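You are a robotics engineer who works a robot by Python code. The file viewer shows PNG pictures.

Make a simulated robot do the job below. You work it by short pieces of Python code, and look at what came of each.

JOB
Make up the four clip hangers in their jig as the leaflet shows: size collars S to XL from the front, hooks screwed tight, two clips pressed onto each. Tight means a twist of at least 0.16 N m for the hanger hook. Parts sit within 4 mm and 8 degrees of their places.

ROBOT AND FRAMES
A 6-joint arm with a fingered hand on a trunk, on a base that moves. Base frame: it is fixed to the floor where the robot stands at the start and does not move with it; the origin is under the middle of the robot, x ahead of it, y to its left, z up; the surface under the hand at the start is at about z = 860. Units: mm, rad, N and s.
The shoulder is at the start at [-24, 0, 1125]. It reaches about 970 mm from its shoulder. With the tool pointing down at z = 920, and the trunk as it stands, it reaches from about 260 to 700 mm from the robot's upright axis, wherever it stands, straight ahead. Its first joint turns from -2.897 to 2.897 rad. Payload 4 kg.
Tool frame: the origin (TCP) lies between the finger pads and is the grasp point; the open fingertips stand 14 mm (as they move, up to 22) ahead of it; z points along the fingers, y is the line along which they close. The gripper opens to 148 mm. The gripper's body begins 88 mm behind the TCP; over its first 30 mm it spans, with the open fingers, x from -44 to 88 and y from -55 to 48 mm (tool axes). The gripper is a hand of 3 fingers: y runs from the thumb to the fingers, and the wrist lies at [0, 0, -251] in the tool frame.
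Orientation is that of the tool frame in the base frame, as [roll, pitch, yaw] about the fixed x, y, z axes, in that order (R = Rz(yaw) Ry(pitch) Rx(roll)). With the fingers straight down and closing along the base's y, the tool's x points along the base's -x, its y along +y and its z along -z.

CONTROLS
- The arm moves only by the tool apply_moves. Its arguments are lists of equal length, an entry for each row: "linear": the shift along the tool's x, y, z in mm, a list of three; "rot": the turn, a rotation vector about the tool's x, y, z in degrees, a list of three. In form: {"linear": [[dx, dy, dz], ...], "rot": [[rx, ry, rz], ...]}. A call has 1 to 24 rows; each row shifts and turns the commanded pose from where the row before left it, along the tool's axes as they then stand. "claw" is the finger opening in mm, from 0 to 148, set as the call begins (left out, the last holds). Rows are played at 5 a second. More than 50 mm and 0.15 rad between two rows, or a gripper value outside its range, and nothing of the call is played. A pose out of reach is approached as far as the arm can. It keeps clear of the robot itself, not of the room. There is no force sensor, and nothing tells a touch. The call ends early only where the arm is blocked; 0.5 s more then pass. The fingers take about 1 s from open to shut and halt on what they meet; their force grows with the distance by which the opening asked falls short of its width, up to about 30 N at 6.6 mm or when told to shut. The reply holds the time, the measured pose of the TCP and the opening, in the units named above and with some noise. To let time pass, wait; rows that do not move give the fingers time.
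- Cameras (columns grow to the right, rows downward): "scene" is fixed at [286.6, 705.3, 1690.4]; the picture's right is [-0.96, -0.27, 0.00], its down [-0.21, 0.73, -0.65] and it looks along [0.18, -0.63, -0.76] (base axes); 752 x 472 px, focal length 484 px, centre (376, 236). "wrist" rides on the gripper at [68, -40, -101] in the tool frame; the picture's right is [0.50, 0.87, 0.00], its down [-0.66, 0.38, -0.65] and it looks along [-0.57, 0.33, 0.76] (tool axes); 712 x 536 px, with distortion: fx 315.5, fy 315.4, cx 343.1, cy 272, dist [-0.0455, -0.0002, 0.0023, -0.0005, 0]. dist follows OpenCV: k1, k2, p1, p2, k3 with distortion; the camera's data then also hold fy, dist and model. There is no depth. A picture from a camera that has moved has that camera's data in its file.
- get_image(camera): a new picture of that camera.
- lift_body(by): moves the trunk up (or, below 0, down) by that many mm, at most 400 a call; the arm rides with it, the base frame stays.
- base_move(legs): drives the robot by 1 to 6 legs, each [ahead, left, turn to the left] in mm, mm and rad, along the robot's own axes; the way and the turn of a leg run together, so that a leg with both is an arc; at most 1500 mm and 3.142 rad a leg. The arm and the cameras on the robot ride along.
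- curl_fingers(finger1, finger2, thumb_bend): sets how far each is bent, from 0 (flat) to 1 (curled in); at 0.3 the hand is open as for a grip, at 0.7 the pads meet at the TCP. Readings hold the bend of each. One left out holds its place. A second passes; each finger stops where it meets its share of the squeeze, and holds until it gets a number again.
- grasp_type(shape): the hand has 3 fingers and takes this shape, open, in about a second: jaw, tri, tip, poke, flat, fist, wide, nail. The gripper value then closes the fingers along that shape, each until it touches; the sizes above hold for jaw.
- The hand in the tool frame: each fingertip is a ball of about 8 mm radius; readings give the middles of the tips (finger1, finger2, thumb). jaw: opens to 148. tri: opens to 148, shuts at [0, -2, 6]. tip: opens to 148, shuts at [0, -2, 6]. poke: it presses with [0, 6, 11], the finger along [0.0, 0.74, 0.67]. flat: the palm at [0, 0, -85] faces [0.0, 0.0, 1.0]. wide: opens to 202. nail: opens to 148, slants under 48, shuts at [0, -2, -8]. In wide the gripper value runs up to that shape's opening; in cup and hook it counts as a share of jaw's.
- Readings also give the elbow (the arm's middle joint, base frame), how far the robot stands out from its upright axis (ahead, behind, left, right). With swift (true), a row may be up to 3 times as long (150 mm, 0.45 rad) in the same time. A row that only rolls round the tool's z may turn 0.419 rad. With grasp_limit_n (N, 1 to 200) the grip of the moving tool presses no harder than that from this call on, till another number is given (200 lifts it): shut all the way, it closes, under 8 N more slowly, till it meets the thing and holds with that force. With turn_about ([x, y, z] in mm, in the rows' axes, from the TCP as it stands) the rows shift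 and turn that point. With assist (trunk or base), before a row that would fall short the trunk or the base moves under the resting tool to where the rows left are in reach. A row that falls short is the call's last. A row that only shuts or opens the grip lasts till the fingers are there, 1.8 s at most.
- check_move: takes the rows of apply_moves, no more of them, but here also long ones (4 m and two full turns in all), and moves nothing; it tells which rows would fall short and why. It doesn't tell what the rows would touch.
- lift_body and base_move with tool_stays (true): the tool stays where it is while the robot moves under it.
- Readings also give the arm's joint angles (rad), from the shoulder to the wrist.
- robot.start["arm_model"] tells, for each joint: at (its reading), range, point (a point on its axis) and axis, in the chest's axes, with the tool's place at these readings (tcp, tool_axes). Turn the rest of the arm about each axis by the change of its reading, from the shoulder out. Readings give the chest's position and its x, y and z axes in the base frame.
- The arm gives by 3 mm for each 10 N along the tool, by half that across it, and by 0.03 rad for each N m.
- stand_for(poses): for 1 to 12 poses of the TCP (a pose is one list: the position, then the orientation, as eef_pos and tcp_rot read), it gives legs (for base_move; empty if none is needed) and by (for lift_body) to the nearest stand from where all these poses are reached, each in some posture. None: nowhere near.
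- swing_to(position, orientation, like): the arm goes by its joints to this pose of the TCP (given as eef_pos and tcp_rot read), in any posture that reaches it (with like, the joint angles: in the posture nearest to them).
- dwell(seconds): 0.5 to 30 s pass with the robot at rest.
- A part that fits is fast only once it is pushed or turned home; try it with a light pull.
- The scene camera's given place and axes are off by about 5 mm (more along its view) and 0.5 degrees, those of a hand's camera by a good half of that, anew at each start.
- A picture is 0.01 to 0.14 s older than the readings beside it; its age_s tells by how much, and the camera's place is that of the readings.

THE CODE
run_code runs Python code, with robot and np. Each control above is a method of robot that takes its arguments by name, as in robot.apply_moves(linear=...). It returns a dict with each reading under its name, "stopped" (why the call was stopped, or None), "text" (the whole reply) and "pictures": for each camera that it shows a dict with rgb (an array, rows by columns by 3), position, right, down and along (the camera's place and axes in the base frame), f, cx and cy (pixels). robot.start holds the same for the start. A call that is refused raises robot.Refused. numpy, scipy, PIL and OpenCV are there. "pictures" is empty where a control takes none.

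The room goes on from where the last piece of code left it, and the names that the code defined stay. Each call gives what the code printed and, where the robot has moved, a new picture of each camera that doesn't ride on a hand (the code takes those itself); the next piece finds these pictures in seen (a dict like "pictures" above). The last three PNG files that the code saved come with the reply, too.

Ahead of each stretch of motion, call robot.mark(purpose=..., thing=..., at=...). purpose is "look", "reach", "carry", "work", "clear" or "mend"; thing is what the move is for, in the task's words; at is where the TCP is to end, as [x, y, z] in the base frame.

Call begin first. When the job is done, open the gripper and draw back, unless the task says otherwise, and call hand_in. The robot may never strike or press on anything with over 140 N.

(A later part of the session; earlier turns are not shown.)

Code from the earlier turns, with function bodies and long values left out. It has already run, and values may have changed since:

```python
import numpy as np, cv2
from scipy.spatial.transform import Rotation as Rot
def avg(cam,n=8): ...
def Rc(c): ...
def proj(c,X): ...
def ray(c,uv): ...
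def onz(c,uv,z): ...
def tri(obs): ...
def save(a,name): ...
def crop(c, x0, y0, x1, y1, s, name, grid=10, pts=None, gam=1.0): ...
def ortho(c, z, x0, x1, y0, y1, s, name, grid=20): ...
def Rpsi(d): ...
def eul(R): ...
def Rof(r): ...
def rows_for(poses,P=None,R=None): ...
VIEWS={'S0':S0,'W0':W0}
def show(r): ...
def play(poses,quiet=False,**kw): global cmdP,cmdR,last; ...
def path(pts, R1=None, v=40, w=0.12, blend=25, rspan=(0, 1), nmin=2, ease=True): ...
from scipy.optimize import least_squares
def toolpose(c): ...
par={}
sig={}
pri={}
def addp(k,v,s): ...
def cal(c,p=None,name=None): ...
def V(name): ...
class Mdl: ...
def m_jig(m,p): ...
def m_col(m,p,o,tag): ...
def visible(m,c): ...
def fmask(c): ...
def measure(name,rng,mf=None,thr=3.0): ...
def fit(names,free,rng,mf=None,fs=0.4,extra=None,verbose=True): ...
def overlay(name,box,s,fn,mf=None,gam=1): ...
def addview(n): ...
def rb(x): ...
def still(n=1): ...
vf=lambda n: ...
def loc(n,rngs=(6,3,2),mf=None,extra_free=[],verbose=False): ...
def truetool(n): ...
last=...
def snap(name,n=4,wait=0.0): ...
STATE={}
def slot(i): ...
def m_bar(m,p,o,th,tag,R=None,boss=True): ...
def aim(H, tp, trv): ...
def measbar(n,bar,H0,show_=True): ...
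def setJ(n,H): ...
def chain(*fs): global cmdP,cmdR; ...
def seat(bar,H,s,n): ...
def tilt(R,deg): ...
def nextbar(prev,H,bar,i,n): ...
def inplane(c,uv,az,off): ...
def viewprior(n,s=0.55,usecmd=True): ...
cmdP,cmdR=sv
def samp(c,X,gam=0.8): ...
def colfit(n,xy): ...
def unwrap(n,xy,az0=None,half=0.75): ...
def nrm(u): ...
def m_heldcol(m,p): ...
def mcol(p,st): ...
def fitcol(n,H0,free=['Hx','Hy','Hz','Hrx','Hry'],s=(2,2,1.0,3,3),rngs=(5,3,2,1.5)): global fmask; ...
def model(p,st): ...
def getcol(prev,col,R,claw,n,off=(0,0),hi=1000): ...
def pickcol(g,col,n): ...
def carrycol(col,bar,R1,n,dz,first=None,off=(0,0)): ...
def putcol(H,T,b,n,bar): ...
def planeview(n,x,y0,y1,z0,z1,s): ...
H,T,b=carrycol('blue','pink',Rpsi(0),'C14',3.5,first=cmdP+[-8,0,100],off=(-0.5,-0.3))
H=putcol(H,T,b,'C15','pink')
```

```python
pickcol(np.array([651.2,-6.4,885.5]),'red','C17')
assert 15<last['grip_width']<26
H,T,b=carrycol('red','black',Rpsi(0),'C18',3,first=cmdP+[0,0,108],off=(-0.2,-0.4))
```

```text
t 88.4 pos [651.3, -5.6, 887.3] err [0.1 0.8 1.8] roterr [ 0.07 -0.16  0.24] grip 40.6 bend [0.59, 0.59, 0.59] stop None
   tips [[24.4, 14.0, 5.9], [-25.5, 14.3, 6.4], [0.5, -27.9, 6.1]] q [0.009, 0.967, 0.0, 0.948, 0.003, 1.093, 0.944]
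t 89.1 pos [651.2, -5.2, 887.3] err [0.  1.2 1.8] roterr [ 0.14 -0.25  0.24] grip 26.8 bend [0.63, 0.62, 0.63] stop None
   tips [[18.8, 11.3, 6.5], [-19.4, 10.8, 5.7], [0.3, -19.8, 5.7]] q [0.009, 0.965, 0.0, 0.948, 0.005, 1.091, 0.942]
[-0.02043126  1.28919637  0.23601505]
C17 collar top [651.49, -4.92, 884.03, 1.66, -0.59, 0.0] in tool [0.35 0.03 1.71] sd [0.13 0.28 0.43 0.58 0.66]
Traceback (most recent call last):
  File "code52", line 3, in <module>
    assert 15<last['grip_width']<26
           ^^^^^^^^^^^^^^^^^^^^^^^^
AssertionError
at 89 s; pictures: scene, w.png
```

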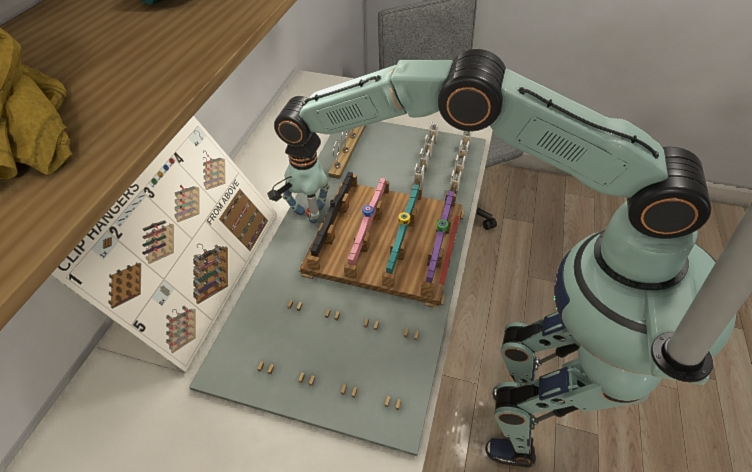

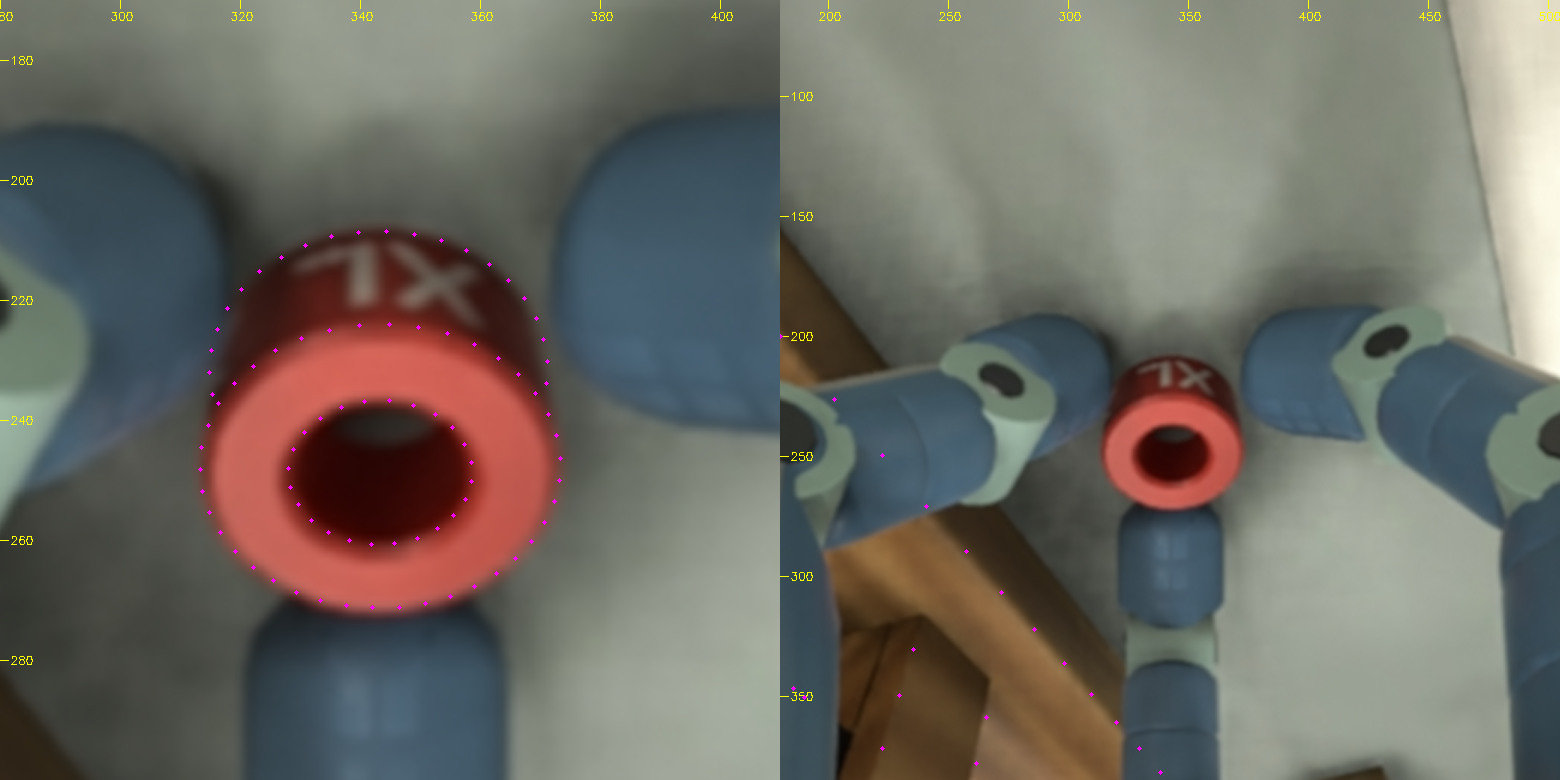

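```python
r=play([(cmdP+[0,0,0.6],cmdR)]*3,claw=0,grasp_limit_n=12)
c=snap('C17',4,0.4); crop(c,280,170,410,300,6,'w.png');
```

```text
t 90.1 pos [650.9, -5.1, 885.9] err [-0.3  1.3 -0.2] roterr [ 0.17 -0.09  0.24] grip 21.3 bend [0.65, 0.65, 0.65] stop None
   tips [[15.1, 8.0, 4.5], [-16.3, 8.6, 4.6], [0.4, -14.6, 4.5]] q [0.009, 0.967, 0.0, 0.949, 0.005, 1.091, 0.942]
at 90 s; pictures: scene, w.png
```

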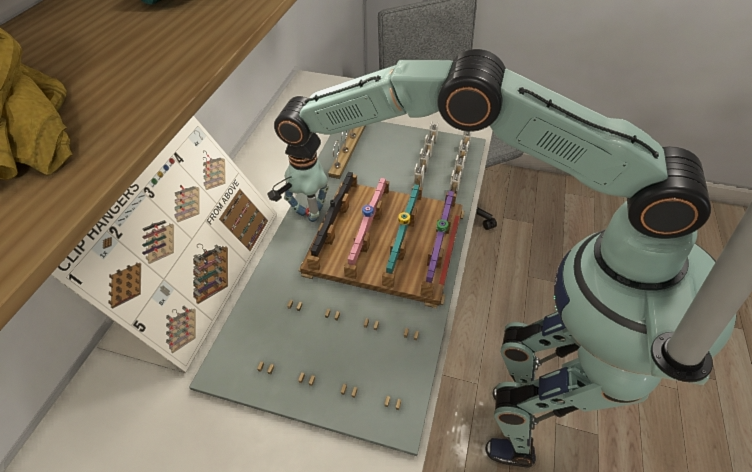

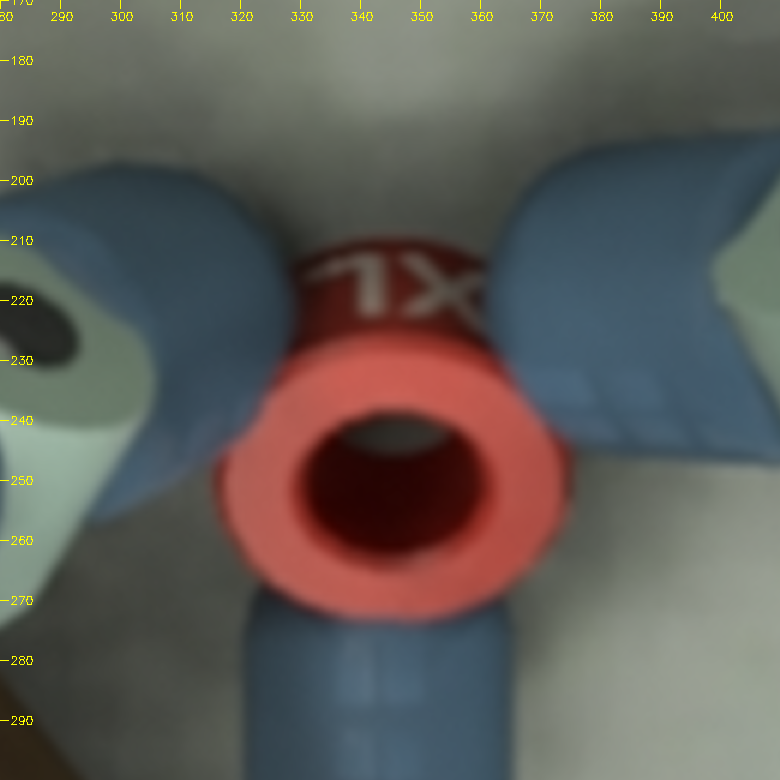

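```python
H,T,b=carrycol('red','black',Rpsi(0),'C18',2.3,first=cmdP+[0,0,108],off=(-0.8,-0.4))
```

```text
t 93.8 pos [581.3, 24.2, 979.0] err [0.5 1.2 0.1] roterr [-0.06 -0.03 -0.05] grip 21.3 bend [0.65, 0.65, 0.65] stop None
   tips [[15.1, 8.0, 4.5], [-16.3, 8.6, 4.6], [0.4, -14.6, 4.5]] q [-0.04, 0.634, 0.0, 1.325, -0.005, 1.051, 0.042]
[ 0.30537146  1.13616029 -0.4796235 ] [581.76807023  23.35649712]
C18 collar top [583.07, 22.99, 974.86, -1.27, -0.63, 0.0] in tool [-1.15  1.97  3.57] sd [0.18 0.26 0.43 0.74 0.87]
off [-1.30550708  0.3628603 ]
at 94 s; pictures: scene, w.png
```

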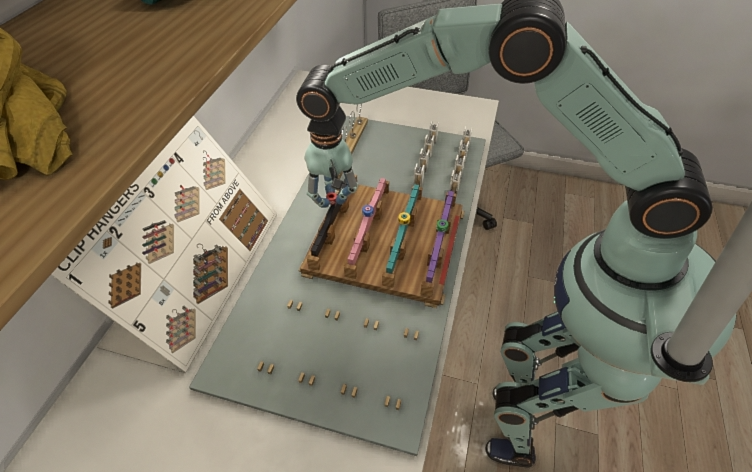

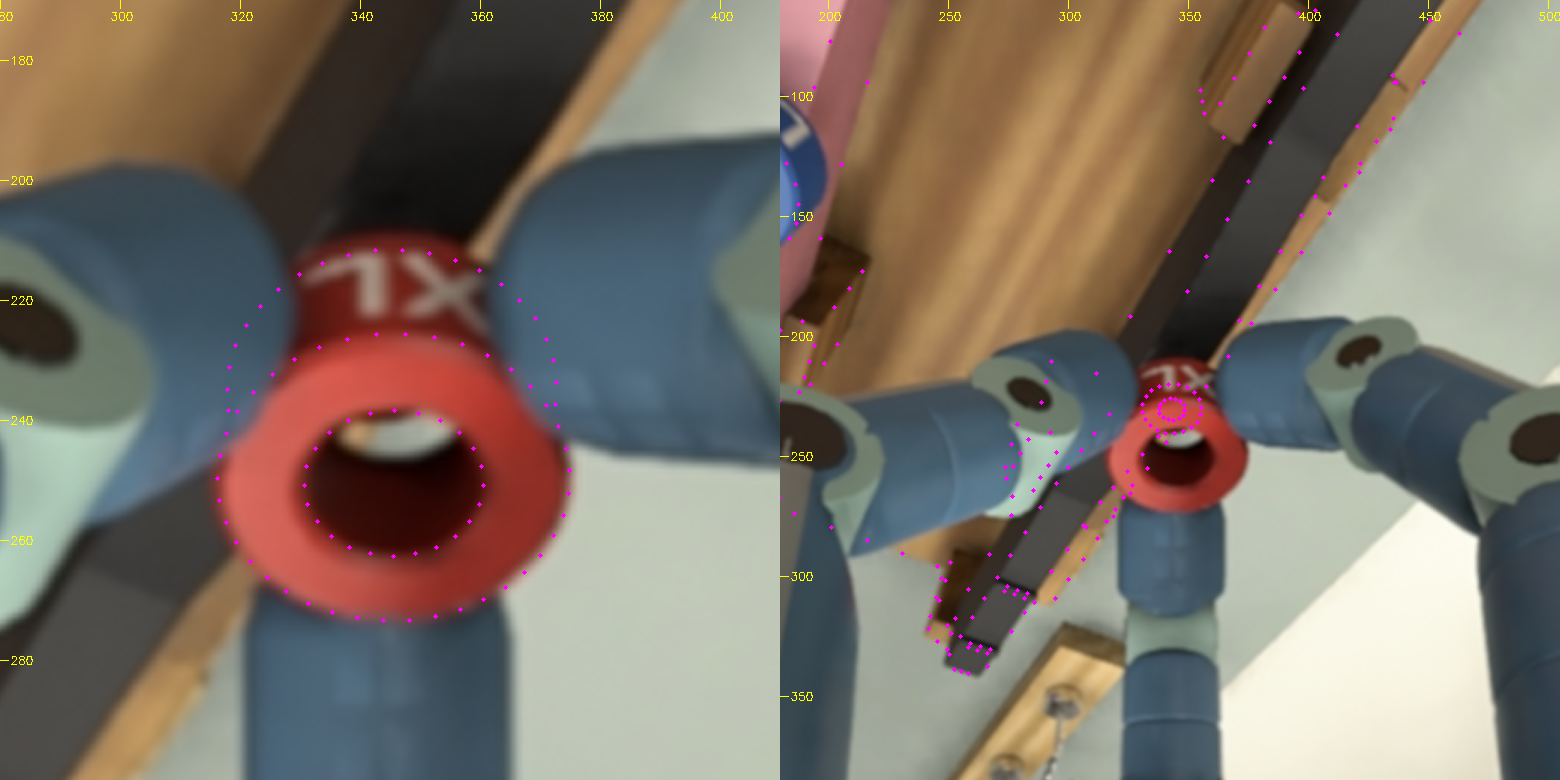

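```python
H[:3]=[582.85,23.35,975.4]
H=putcol(H,T,b,'C19','black')
```

```text
t 95.3 pos [580.4, 23.5, 963.6] err [0.6 0.  1.1] roterr [-0.06 -0.03 -0.05] grip 21.3 bend [0.65, 0.65, 0.65] stop None
   tips [[15.1, 8.0, 4.5], [-16.3, 8.6, 4.6], [0.4, -14.6, 4.5]] q [-0.04, 0.651, 0.0, 1.342, -0.005, 1.018, 0.044]
[0.05607853 0.66618296 0.51418549]
C19 collar top [581.85, 22.98, 959.52, -1.63, -0.2, 0.0] in tool [-1.16  2.02  3.53] sd [0.18 0.26 0.42 0.75 0.96]
[-0.08104689  0.37610002]
at 95 s; pictures: scene, w.png
```

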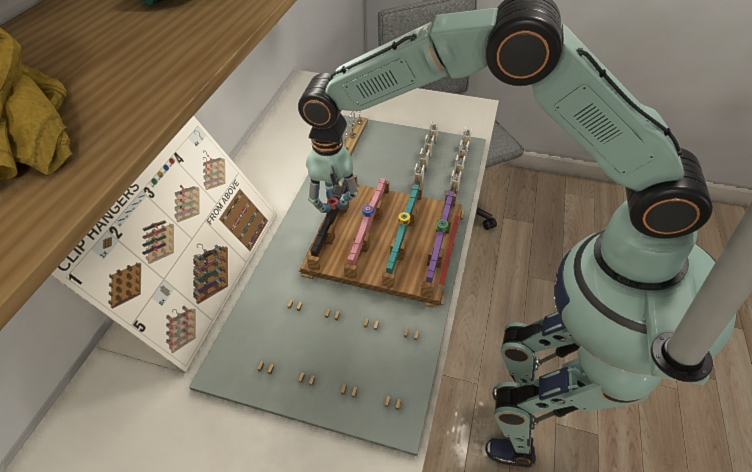

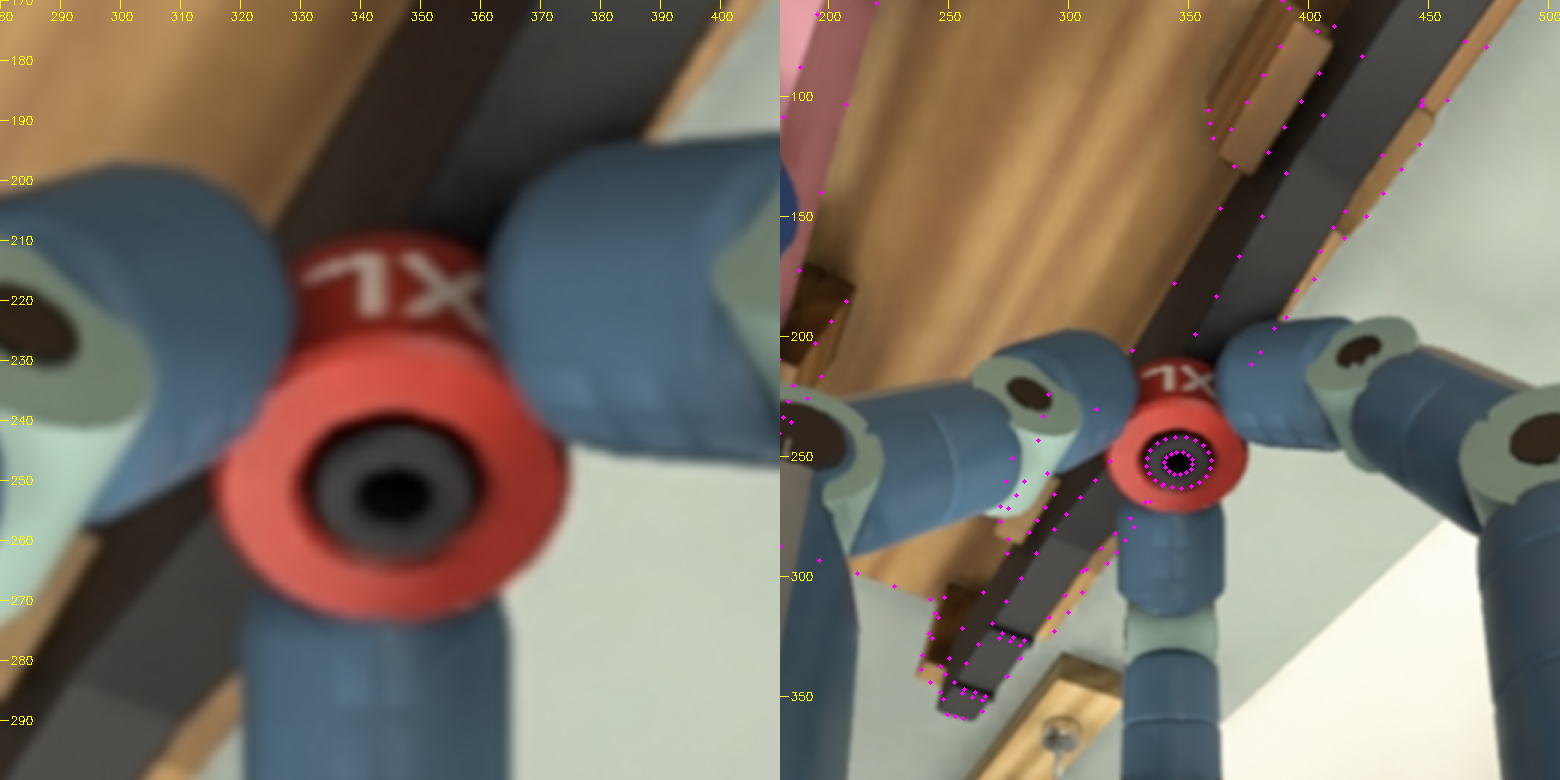

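```python
save(np.hstack([planeview(n,641.3,-205,-138,875,970,11) for n in ('C12','C13')]),'w.png')
print(robot.stand_for(poses=[[641,-363,1000,*eul(Rpsi(120))],[581,118,1000,*eul(Rpsi(0))]])['text'])
for n in ('C12','C13'):
    cc=V(n); print(n,truetool(n)[0]-VIEWS[n]['cmdP'])
X,r_=tri([(V('C12'),(406.7,270.8)),(V('C13'),(416.3,306)),(V('B9'),(293.5,373.8)),(V('C16'),(420,392.5))]); print(X,r_)
```

```text
legs: [[150.0, -150.0, 0.0]]
by: 0.0
C12 [ 0.40782436  1.18804813 -0.3576973 ]
C13 [-0.71205061  1.50198885  3.21145538]
[ 641.92547085 -171.87078747  888.23630431] [array([-0.4, -0.5]), array([-0.6, -2.3]), array([ 0.2, -0.1]), array([1.3, 1.6])]
at 95 s; pictures: scene, w.png
```

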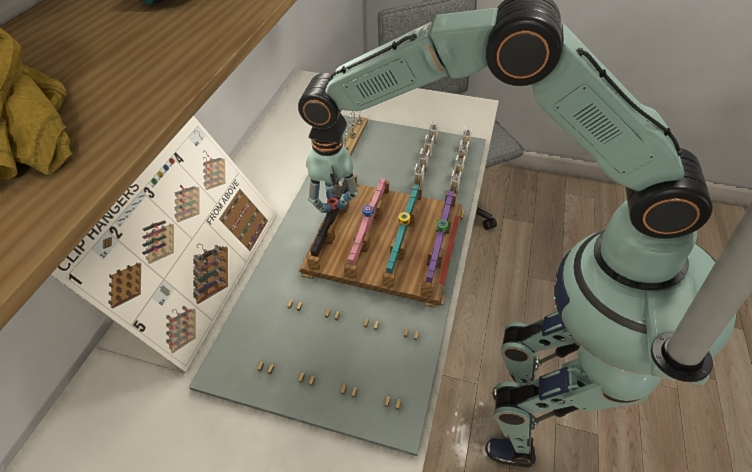

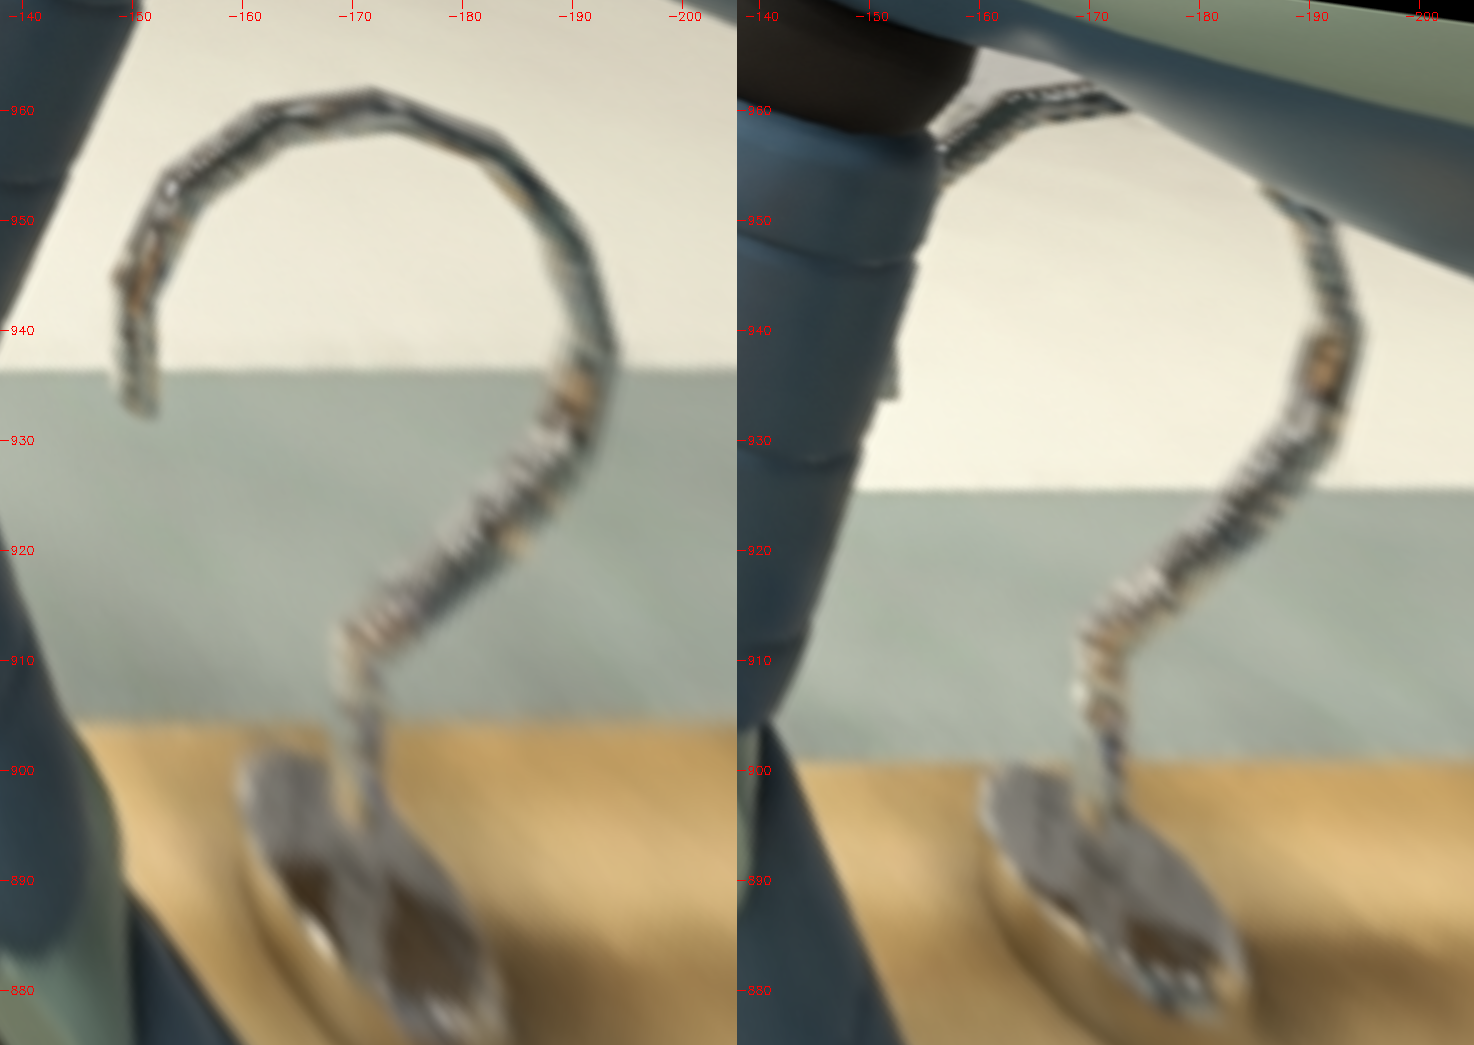

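```python
STATE['red']='jig'
robot.mark(purpose='clear',thing='size collar (red)',at=(cmdP+[0,0,3]).tolist())
play(path([cmdP+[0,0,2]],v=3),claw=46,quiet=True)
robot.mark(purpose='reach',thing='hanger hook',at=[641.3,-171.2,907])
r=play(path([(cmdP[0],cmdP[1],1005),(632,0,1012)],Rpsi(120),v=30,w=0.145,blend=15,rspan=(0.2,1)))
r=robot.base_move(legs=[[0,-170,0]]); last=r; print(r['text'])
```

```text
t 100.7 pos [631.8, 0.4, 1013.0] err [-0.2  0.4  1. ] roterr [ 0.14 -0.18  0.23] grip 46.5 bend [0.58, 0.57, 0.57] stop None
   tips [[27.0, 15.2, 6.3], [-26.5, 15.9, 6.2], [0.6, -31.1, 4.4]] q [0.0, 0.756, 0.0, 0.993, 0.002, 1.258, -2.098]
clock: 102.7
eef_pos: [633.8, -170.5, 1013.2]
tcp_rot: [-3.142, 0.004, -2.618]
grip_width: 46.5
shape: jaw
bend: [0.58, 0.57, 0.57]
fingertips: [[27.0, 15.2, 6.3], [-26.5, 15.9, 6.2], [0.6, -31.1, 4.4]]
joint angles: [0.0, 0.757, 0.0, 0.99, 0.002, 1.258, -2.096]
elbow: [291.7, -169.1, 1332.4]
trunk travel left (down, up): [-275.0, 42.0]
robot x, y, heading: [0.1, -170.9, -0.003]
stands out: [680.0, 278.0, 352.0, 260.0]
chest position: [-54.1, -170.8, 1129.1]
chest axes: [[0.9912, -0.0016, -0.1322], [0.0017, 1.0, 0.0004], [0.1322, -0.0006, 0.9912]]
at 103 s; pictures: scene
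```

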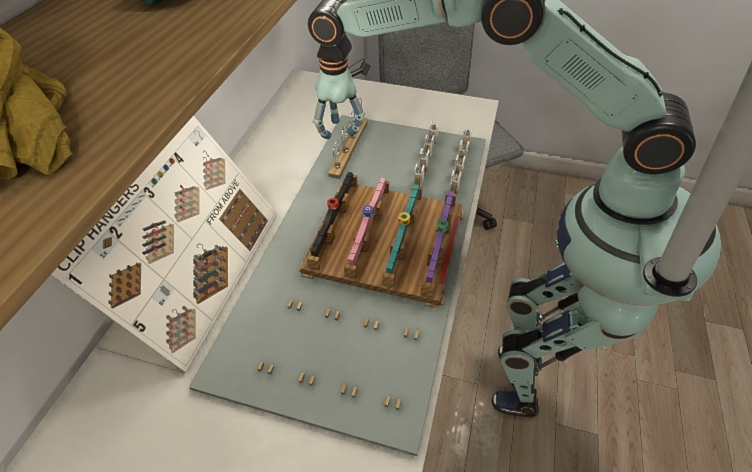

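```python
cmdP=np.array([634.2,-171.1,1012.2]); cmdR=Rpsi(120-0.11)
CAM=[np.zeros(3)]
for k,v in dict(hR=21.2,hC=49.5,hS=21.5,hw=1.5,hF=8,hH=6,hz=889.5,rkx=641.3,rky0=-141.2,rky1=-393.2,rkw=15,rkz=883.5).items(): addp(k,v,1)
for i in range(4): addp('hk%dx'%i,641.3,1);addp('hk%dy'%i,-171.2-64*i,1)
def hookline(p):
    a=np.radians(-30+28.3*np.arange(9)); return np.vstack([[0,0,0],[0,0,p['hS']],np.c_[0*a,-p['hR']*np.cos(a),p['hC']+p['hR']*np.sin(a)]])
def m_hook(m,p,o,R,tag,flange=True):
    # origin: top of the flange; the open end points to +y
    m.frame(o,0,tag,R); L=hookline(p); cam=R.T@(CAM[0]-np.array(o))
    for j,(a,b) in enumerate(zip(L[:-1],L[1:])):
        d=(b-a)/np.linalg.norm(b-a); n=np.cross(d,cam-(a+b)/2); n/=np.linalg.norm(n)
        for e in (-1,1): m.edge(a+e*p['hw']*n,b+e*p['hw']*n,4 if j<2 else 3,0.22)
    if flange:
        m.circ((0,0,0),p['hF'],24); m.circ((0,0,-p['hH']),p['hF'],24)
        for a in (0,30,60): m.frame(o,0,tag,R@Rot.from_euler('z',a,degrees=True).as_matrix()); m.block((-5.6,-5.6,-p['hH']),(5.6,5.6,-0.2))
def m_rack(m,p,st,hooks=True):
    m.frame((p['rkx'],0,0),0,'rack'); m.rect(-p['rkw'],p['rkw'],p['rky1'],p['rky0'],p['rkz'],5,30,0.03); m.block((-p['rkw'],p['rky1'],860),(p['rkw'],p['rky0'],p['rkz']))
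    for i in range(4):
        if hooks and st.get('hk%d'%i,'home')=='home': m_hook(m,p,(p['hk%dx'%i],p['hk%dy'%i],p['hz']),np.eye(3),'hk%d'%i)
_model=model
def model(p,st):
    m=_model(p,st); m.P=[m.P];m.T=[m.T];m.tag=list(m.tag); m_rack(m,p,st); return m.done()
# the wire's outline depends on the camera: build the model per view
def mk(mf,p,n): CAM[0]=VIEWS[n]['position']; return mf(p,VIEWS[n].get('st',{}))
_measure=measure
def measure(name,rng,mf=None,thr=3.0): CAM[0]=VIEWS[name]['position']; return _measure(name,rng,mf,thr)
_overlay=overlay
def overlay(name,*a,**k): CAM[0]=VIEWS[name]['position']; return _overlay(name,*a,**k)
def fit(names,free,rng,mf=None,fs=0.4,extra=None,verbose=True):
    mf=mf or model; ms={n:measure(n,rng,mf) for n in names}; ms={n:o for n,o in ms.items() if len(o)}; mfree=[k for k in free if '_' not in k and k[:2] not in('wt','wr','st','sr') or k in('wt','st')]; cache={}
    def res(x,det=False):
        p=dict(par);p.update(zip(free,x));r={}
        for n,o in ms.items():
            key=(n,)+tuple(p[k] for k in mfree)
            if key not in cache: cache[key]=mk(mf,p,n).P[o[:,0].astype(int)]
            uv=proj(cal(VIEWS[n],p,n),cache[key]); r[n]=((uv-o[:,1:3])*o[:,3:5]).sum(1)
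        if det: return r
        e=np.concatenate([r[n] for n in r]); w=np.concatenate([ms[n][:,5] for n in r]); e=np.sign(e)*np.sqrt(np.log1p((e/fs)**2))*np.sqrt(w)*0.7
        return np.r_[e,[(p[k]-pri[k])/sig[k] for k in free],extra(p) if extra else []]
    sol=least_squares(res,[par[k] for k in free],x_scale=[min(sig[k],1) for k in free],max_nfev=12)
    r=res(sol.x,True); par.update(zip(free,sol.x)); cov=np.linalg.inv(sol.jac.T@sol.jac)
    if verbose: print('rng',rng,{n:(len(v),round(float(np.median(abs(v))),2)) for n,v in r.items()})
    return dict(zip(free,np.sqrt(np.diag(cov))))
c=snap('H1',8); loc('H1',verbose=True); T,R=truetool('H1'); print(T,T-cmdP,np.degrees(Rot.from_matrix(R@cmdR.T).as_rotvec()))
HV=['C12','C13','C16','B9','H1','C18','W1']
for n in ('C12','C13','C16','C18'): viewprior(n,usecmd=False)
hf=['hR','hC','hS','hw','hF','hH','hz','rkx','rky0','rky1','rkw','rkz']+['hk%d%s'%(i,a) for i in range(4) for a in 'xy']
for rng in (3,2): sd=fit(HV,hf+sum([vf(n) for n in ('C12','C13','H1')],[]),rng)
print({k:(round(float(par[k]),2),round(float(sd[k]),2)) for k in hf}); T,R=truetool('H1'); print(T-cmdP)
overlay('H1',(0,0,712,536),2.2,'w.png'); overlay('C12',(330,220,520,440),6,'w2.png');
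```

```text
rng 6 {'H1': (456, 0.61)}
rng 3 {'H1': (449, 0.52)}
rng 2 {'H1': (438, 0.5)}
[ 632.20510417 -170.83485993 1011.65576692] [-1.99489583  0.26514007 -0.54423308] [ 0.02152829 -0.18305324  0.08298589]
rng 3 {'C12': (252, 0.35), 'C13': (175, 0.49), 'C16': (306, 0.31), 'B9': (393, 0.43), 'H1': (449, 0.44), 'C18': (574, 0.33), 'W1': (831, 0.23)}
rng 2 {'C12': (227, 0.32), 'C13': (135, 0.32), 'C16': (261, 0.31), 'B9': (338, 0.38), 'H1': (403, 0.36), 'C18': (512, 0.32), 'W1': (801, 0.22)}
{'hR': (20.92, 0.07), 'hC': (48.52, 0.15), 'hS': (20.04, 0.44), 'hw': (1.51, 0.03), 'hF': (7.44, 0.05), 'hH': (6.0, 1.0), 'hz': (890.79, 0.1), 'rkx': (641.35, 0.06), 'rky0': (-141.58, 0.19), 'rky1': (-392.56, 0.55), 'rkw': (15.13, 0.04), 'rkz': (882.71, 0.11), 'hk0x': (641.0, 0.06), 'hk0y': (-170.77, 0.1), 'hk1x': (640.88, 0.08), 'hk1y': (-234.79, 0.16), 'hk2x': (640.98, 0.13), 'hk2y': (-299.1, 0.32), 'hk3x': (641.71, 0.17), 'hk3y': (-364.67, 0.41)}
[-2.03402682  0.4991245  -0.82686476]
at 103 s; pictures: w.png, w2.png
```

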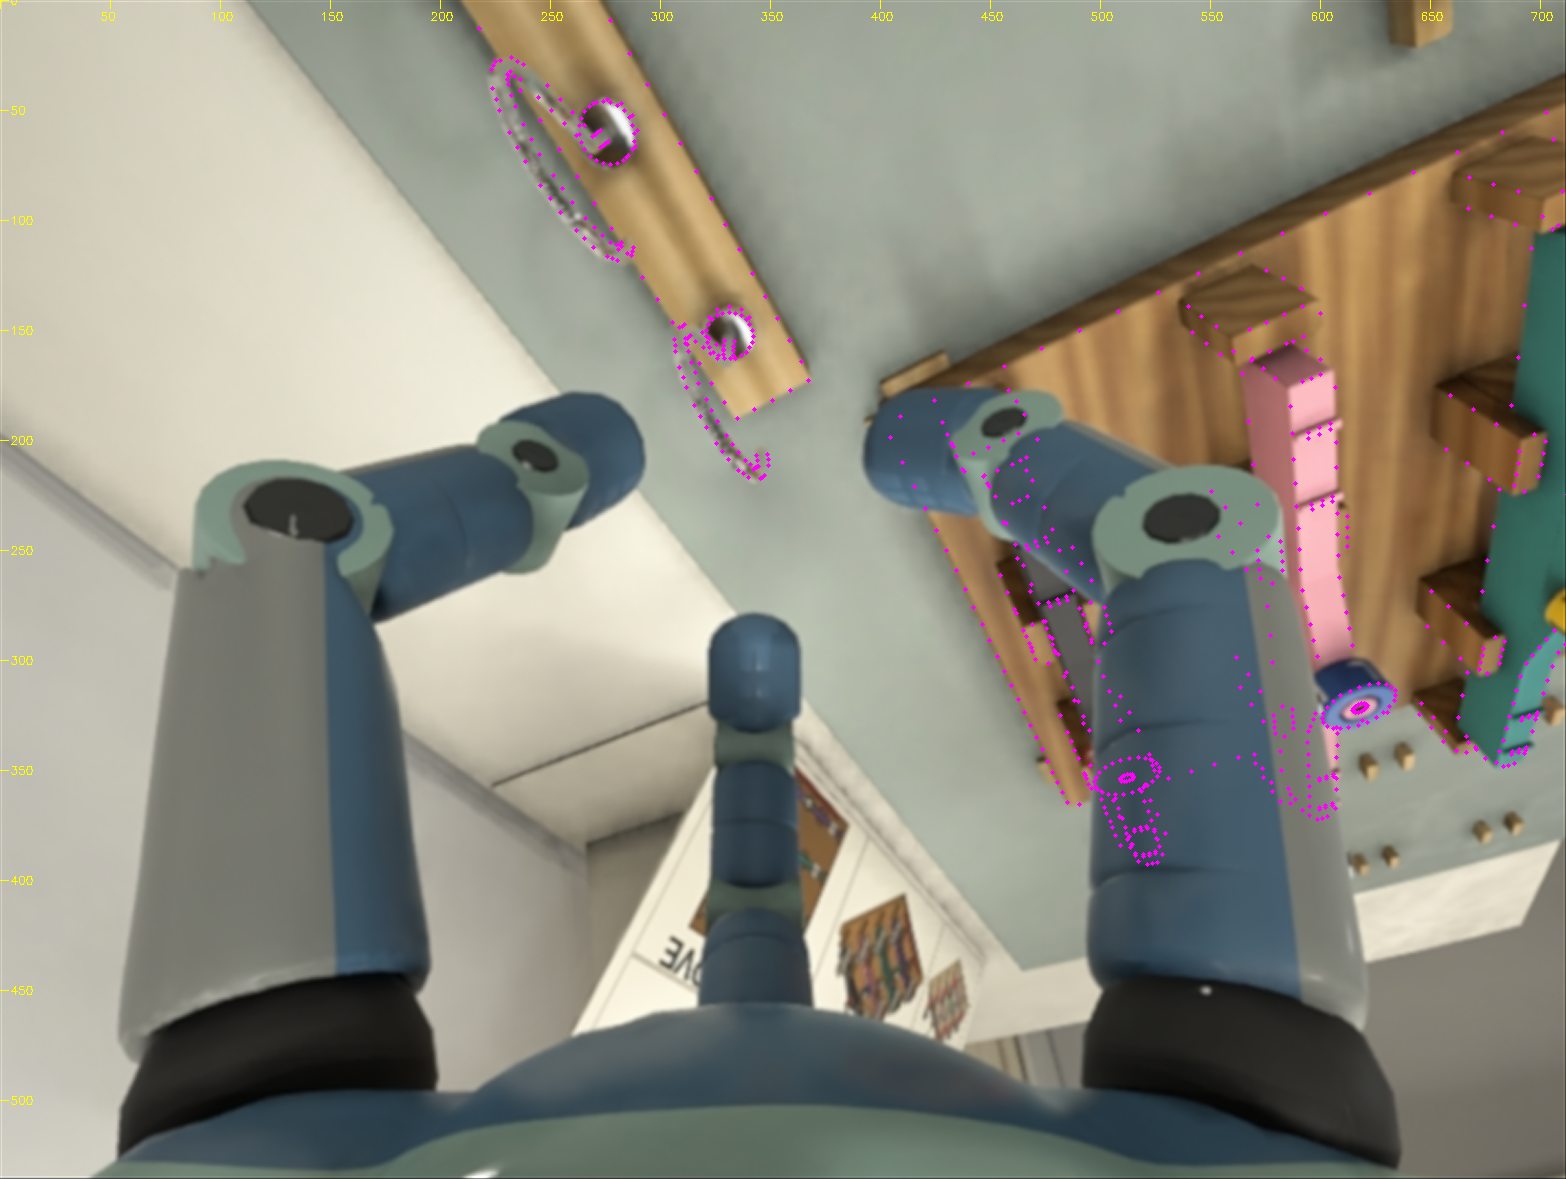

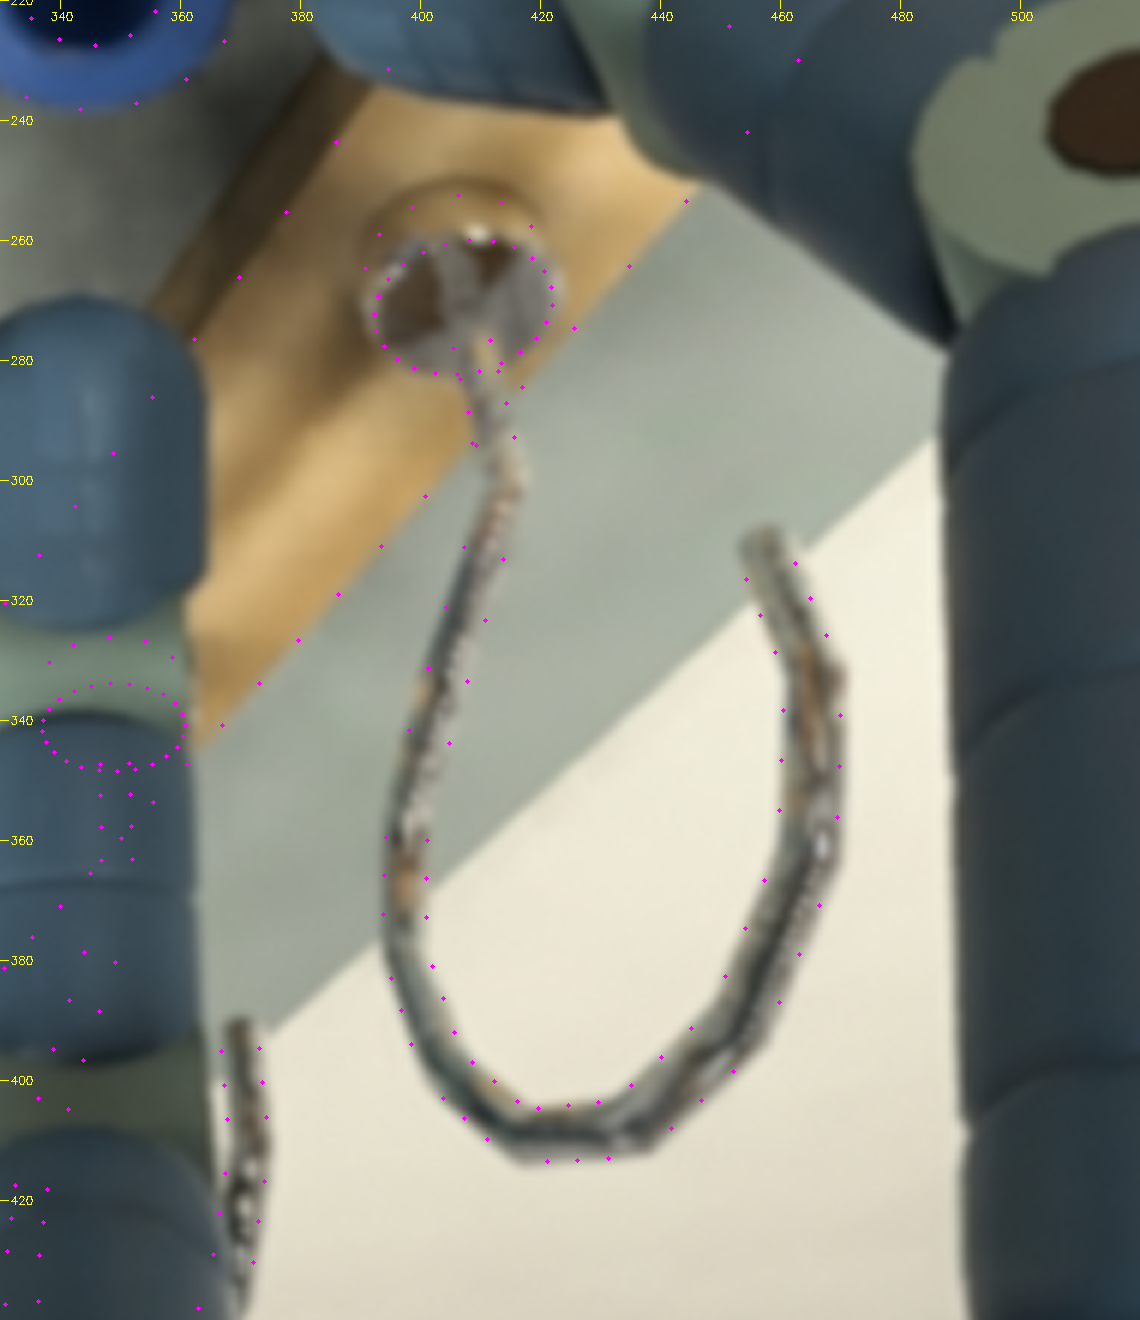

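```python
cmdP=np.array([632.1,-171.2,1012.0]); par['hF']=pri['hF']=7.7; par['hH']=pri['hH']=7.8
g=np.array([par['hk0x'],par['hk0y']-0.1,907.0])
robot.mark(purpose='reach',thing='hanger hook',at=g.tolist())
r=play(path([(g[0],g[1],990),g],Rpsi(120),v=18,blend=6))
c=snap('H2',8,0.4); loc('H2',verbose=True); T,R=truetool('H2'); print(T,T-cmdP); overlay('H2',(0,0,712,536),2.2,'w.png');
```

```text
t 104.9 pos [641.3, -169.5, 908.3] err [0.3 1.4 1.3] roterr [ 0.13 -0.19 -0.  ] grip 46.5 bend [0.58, 0.57, 0.57] stop None
   tips [[27.0, 15.2, 6.3], [-26.5, 15.9, 6.2], [0.6, -31.1, 4.4]] q [-0.002, 0.899, 0.0, 1.021, 0.002, 1.086, -2.096]
rng 6 {'H2': (218, 0.81)}
rng 3 {'H2': (221, 0.6)}
rng 2 {'H2': (217, 0.49)}
[ 641.08951086 -169.55546078  907.29198574] [0.09018724 1.31226948 0.29198574]
at 105 s; pictures: scene, w.png
```

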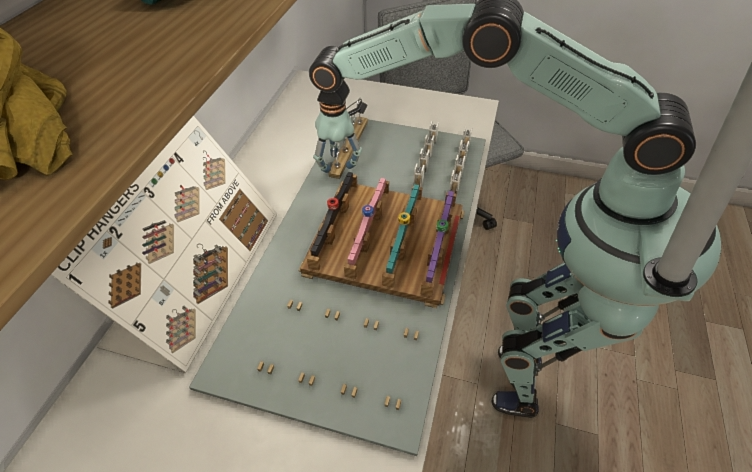

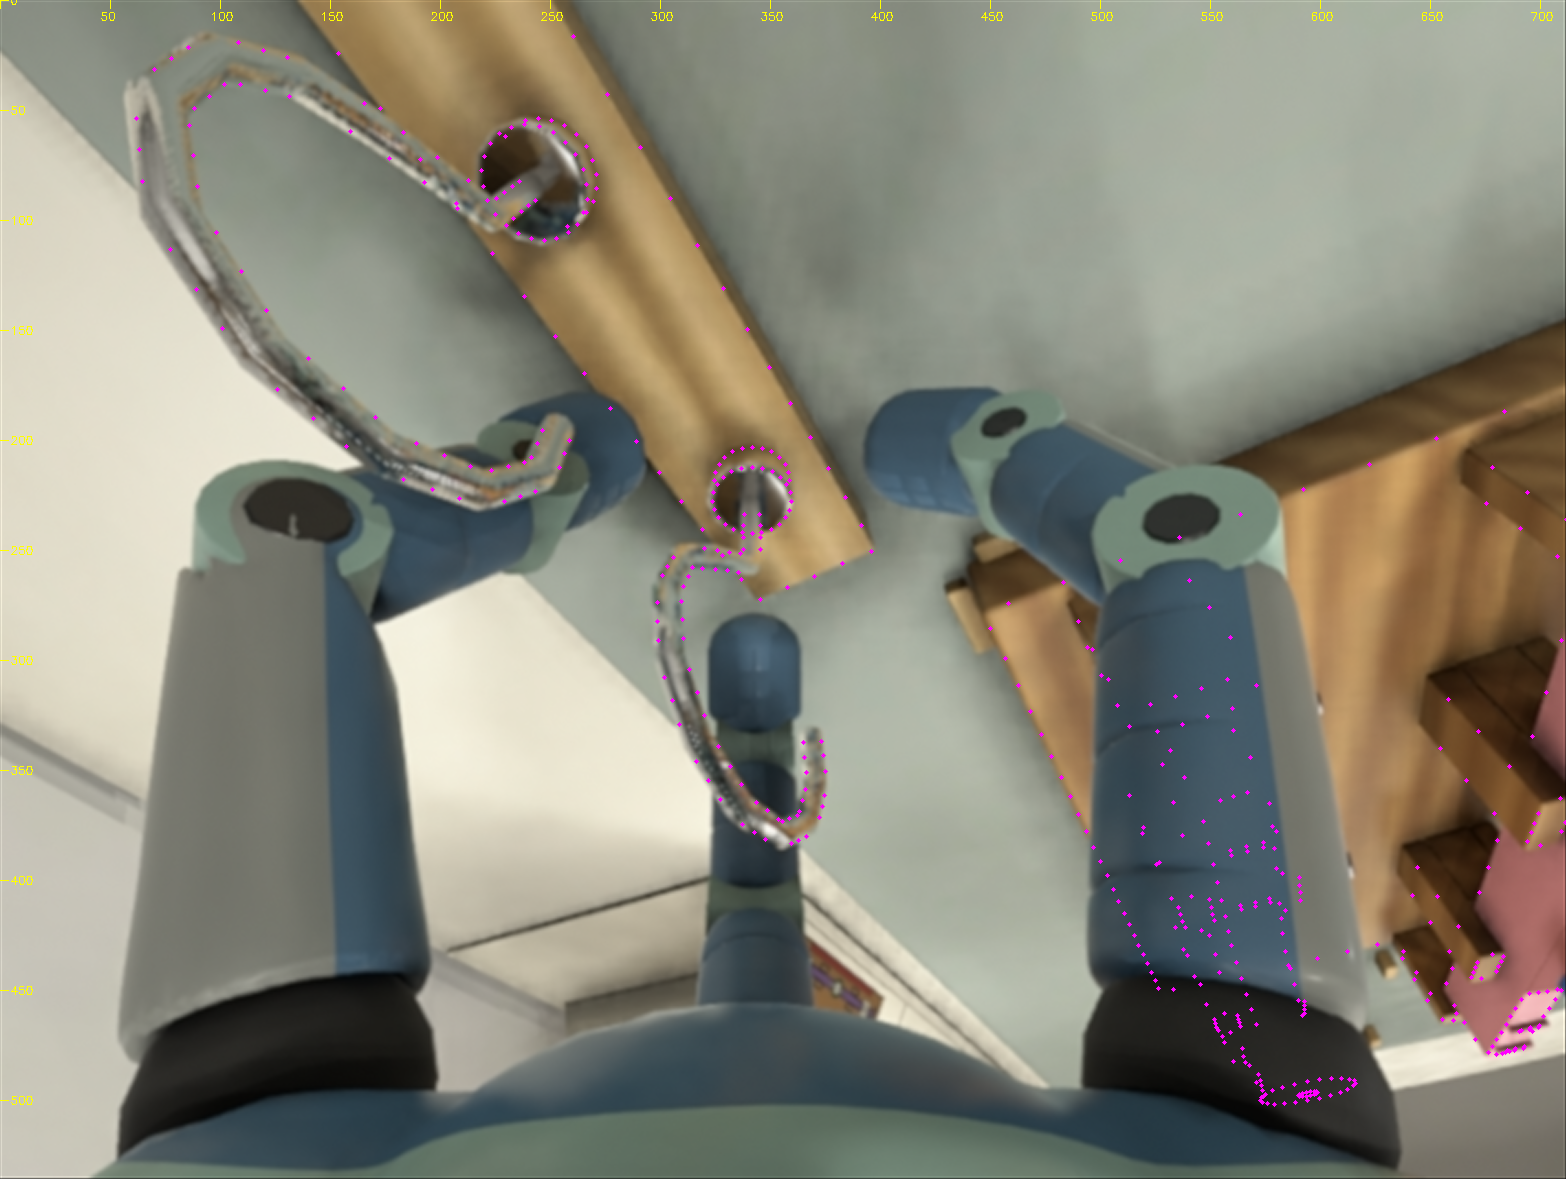

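```python
cmdP=cmdP+[0,0.9,0]
r=play([(cmdP+[0,-1.1,0],cmdR)]+[(cmdP+[0,-1.1,0],cmdR)]*5,claw=0,grasp_limit_n=10)
STATE['hk0']='hand'
c=snap('H3',8,0.5); loc('H3',verbose=True); T,R=truetool('H3'); print(T,T-cmdP); c['st']['hk0']='home'; overlay('H3',(200,130,490,420),4,'w.png'); c['st']['hk0']='hand'
```

```text
t 106.5 pos [641.0, -170.7, 910.1] err [0.  0.4 3.1] roterr [ 0.13 -0.19 -0.  ] grip 0.0 bend [0.69, 0.69, 0.7] stop None
   tips [[8.0, 5.1, 7.0], [-8.3, 4.5, 7.5], [0.1, -8.5, 6.8]] q [0.0, 0.899, 0.0, 1.019, 0.002, 1.087, -2.098]
rng 6 {'H3': (140, 0.56)}
rng 3 {'H3': (142, 0.47)}
rng 2 {'H3': (139, 0.36)}
[ 641.33349527 -170.31770252  907.73068739] [0.33417166 0.75002775 0.73068739]
at 106 s; pictures: scene, w.png
```

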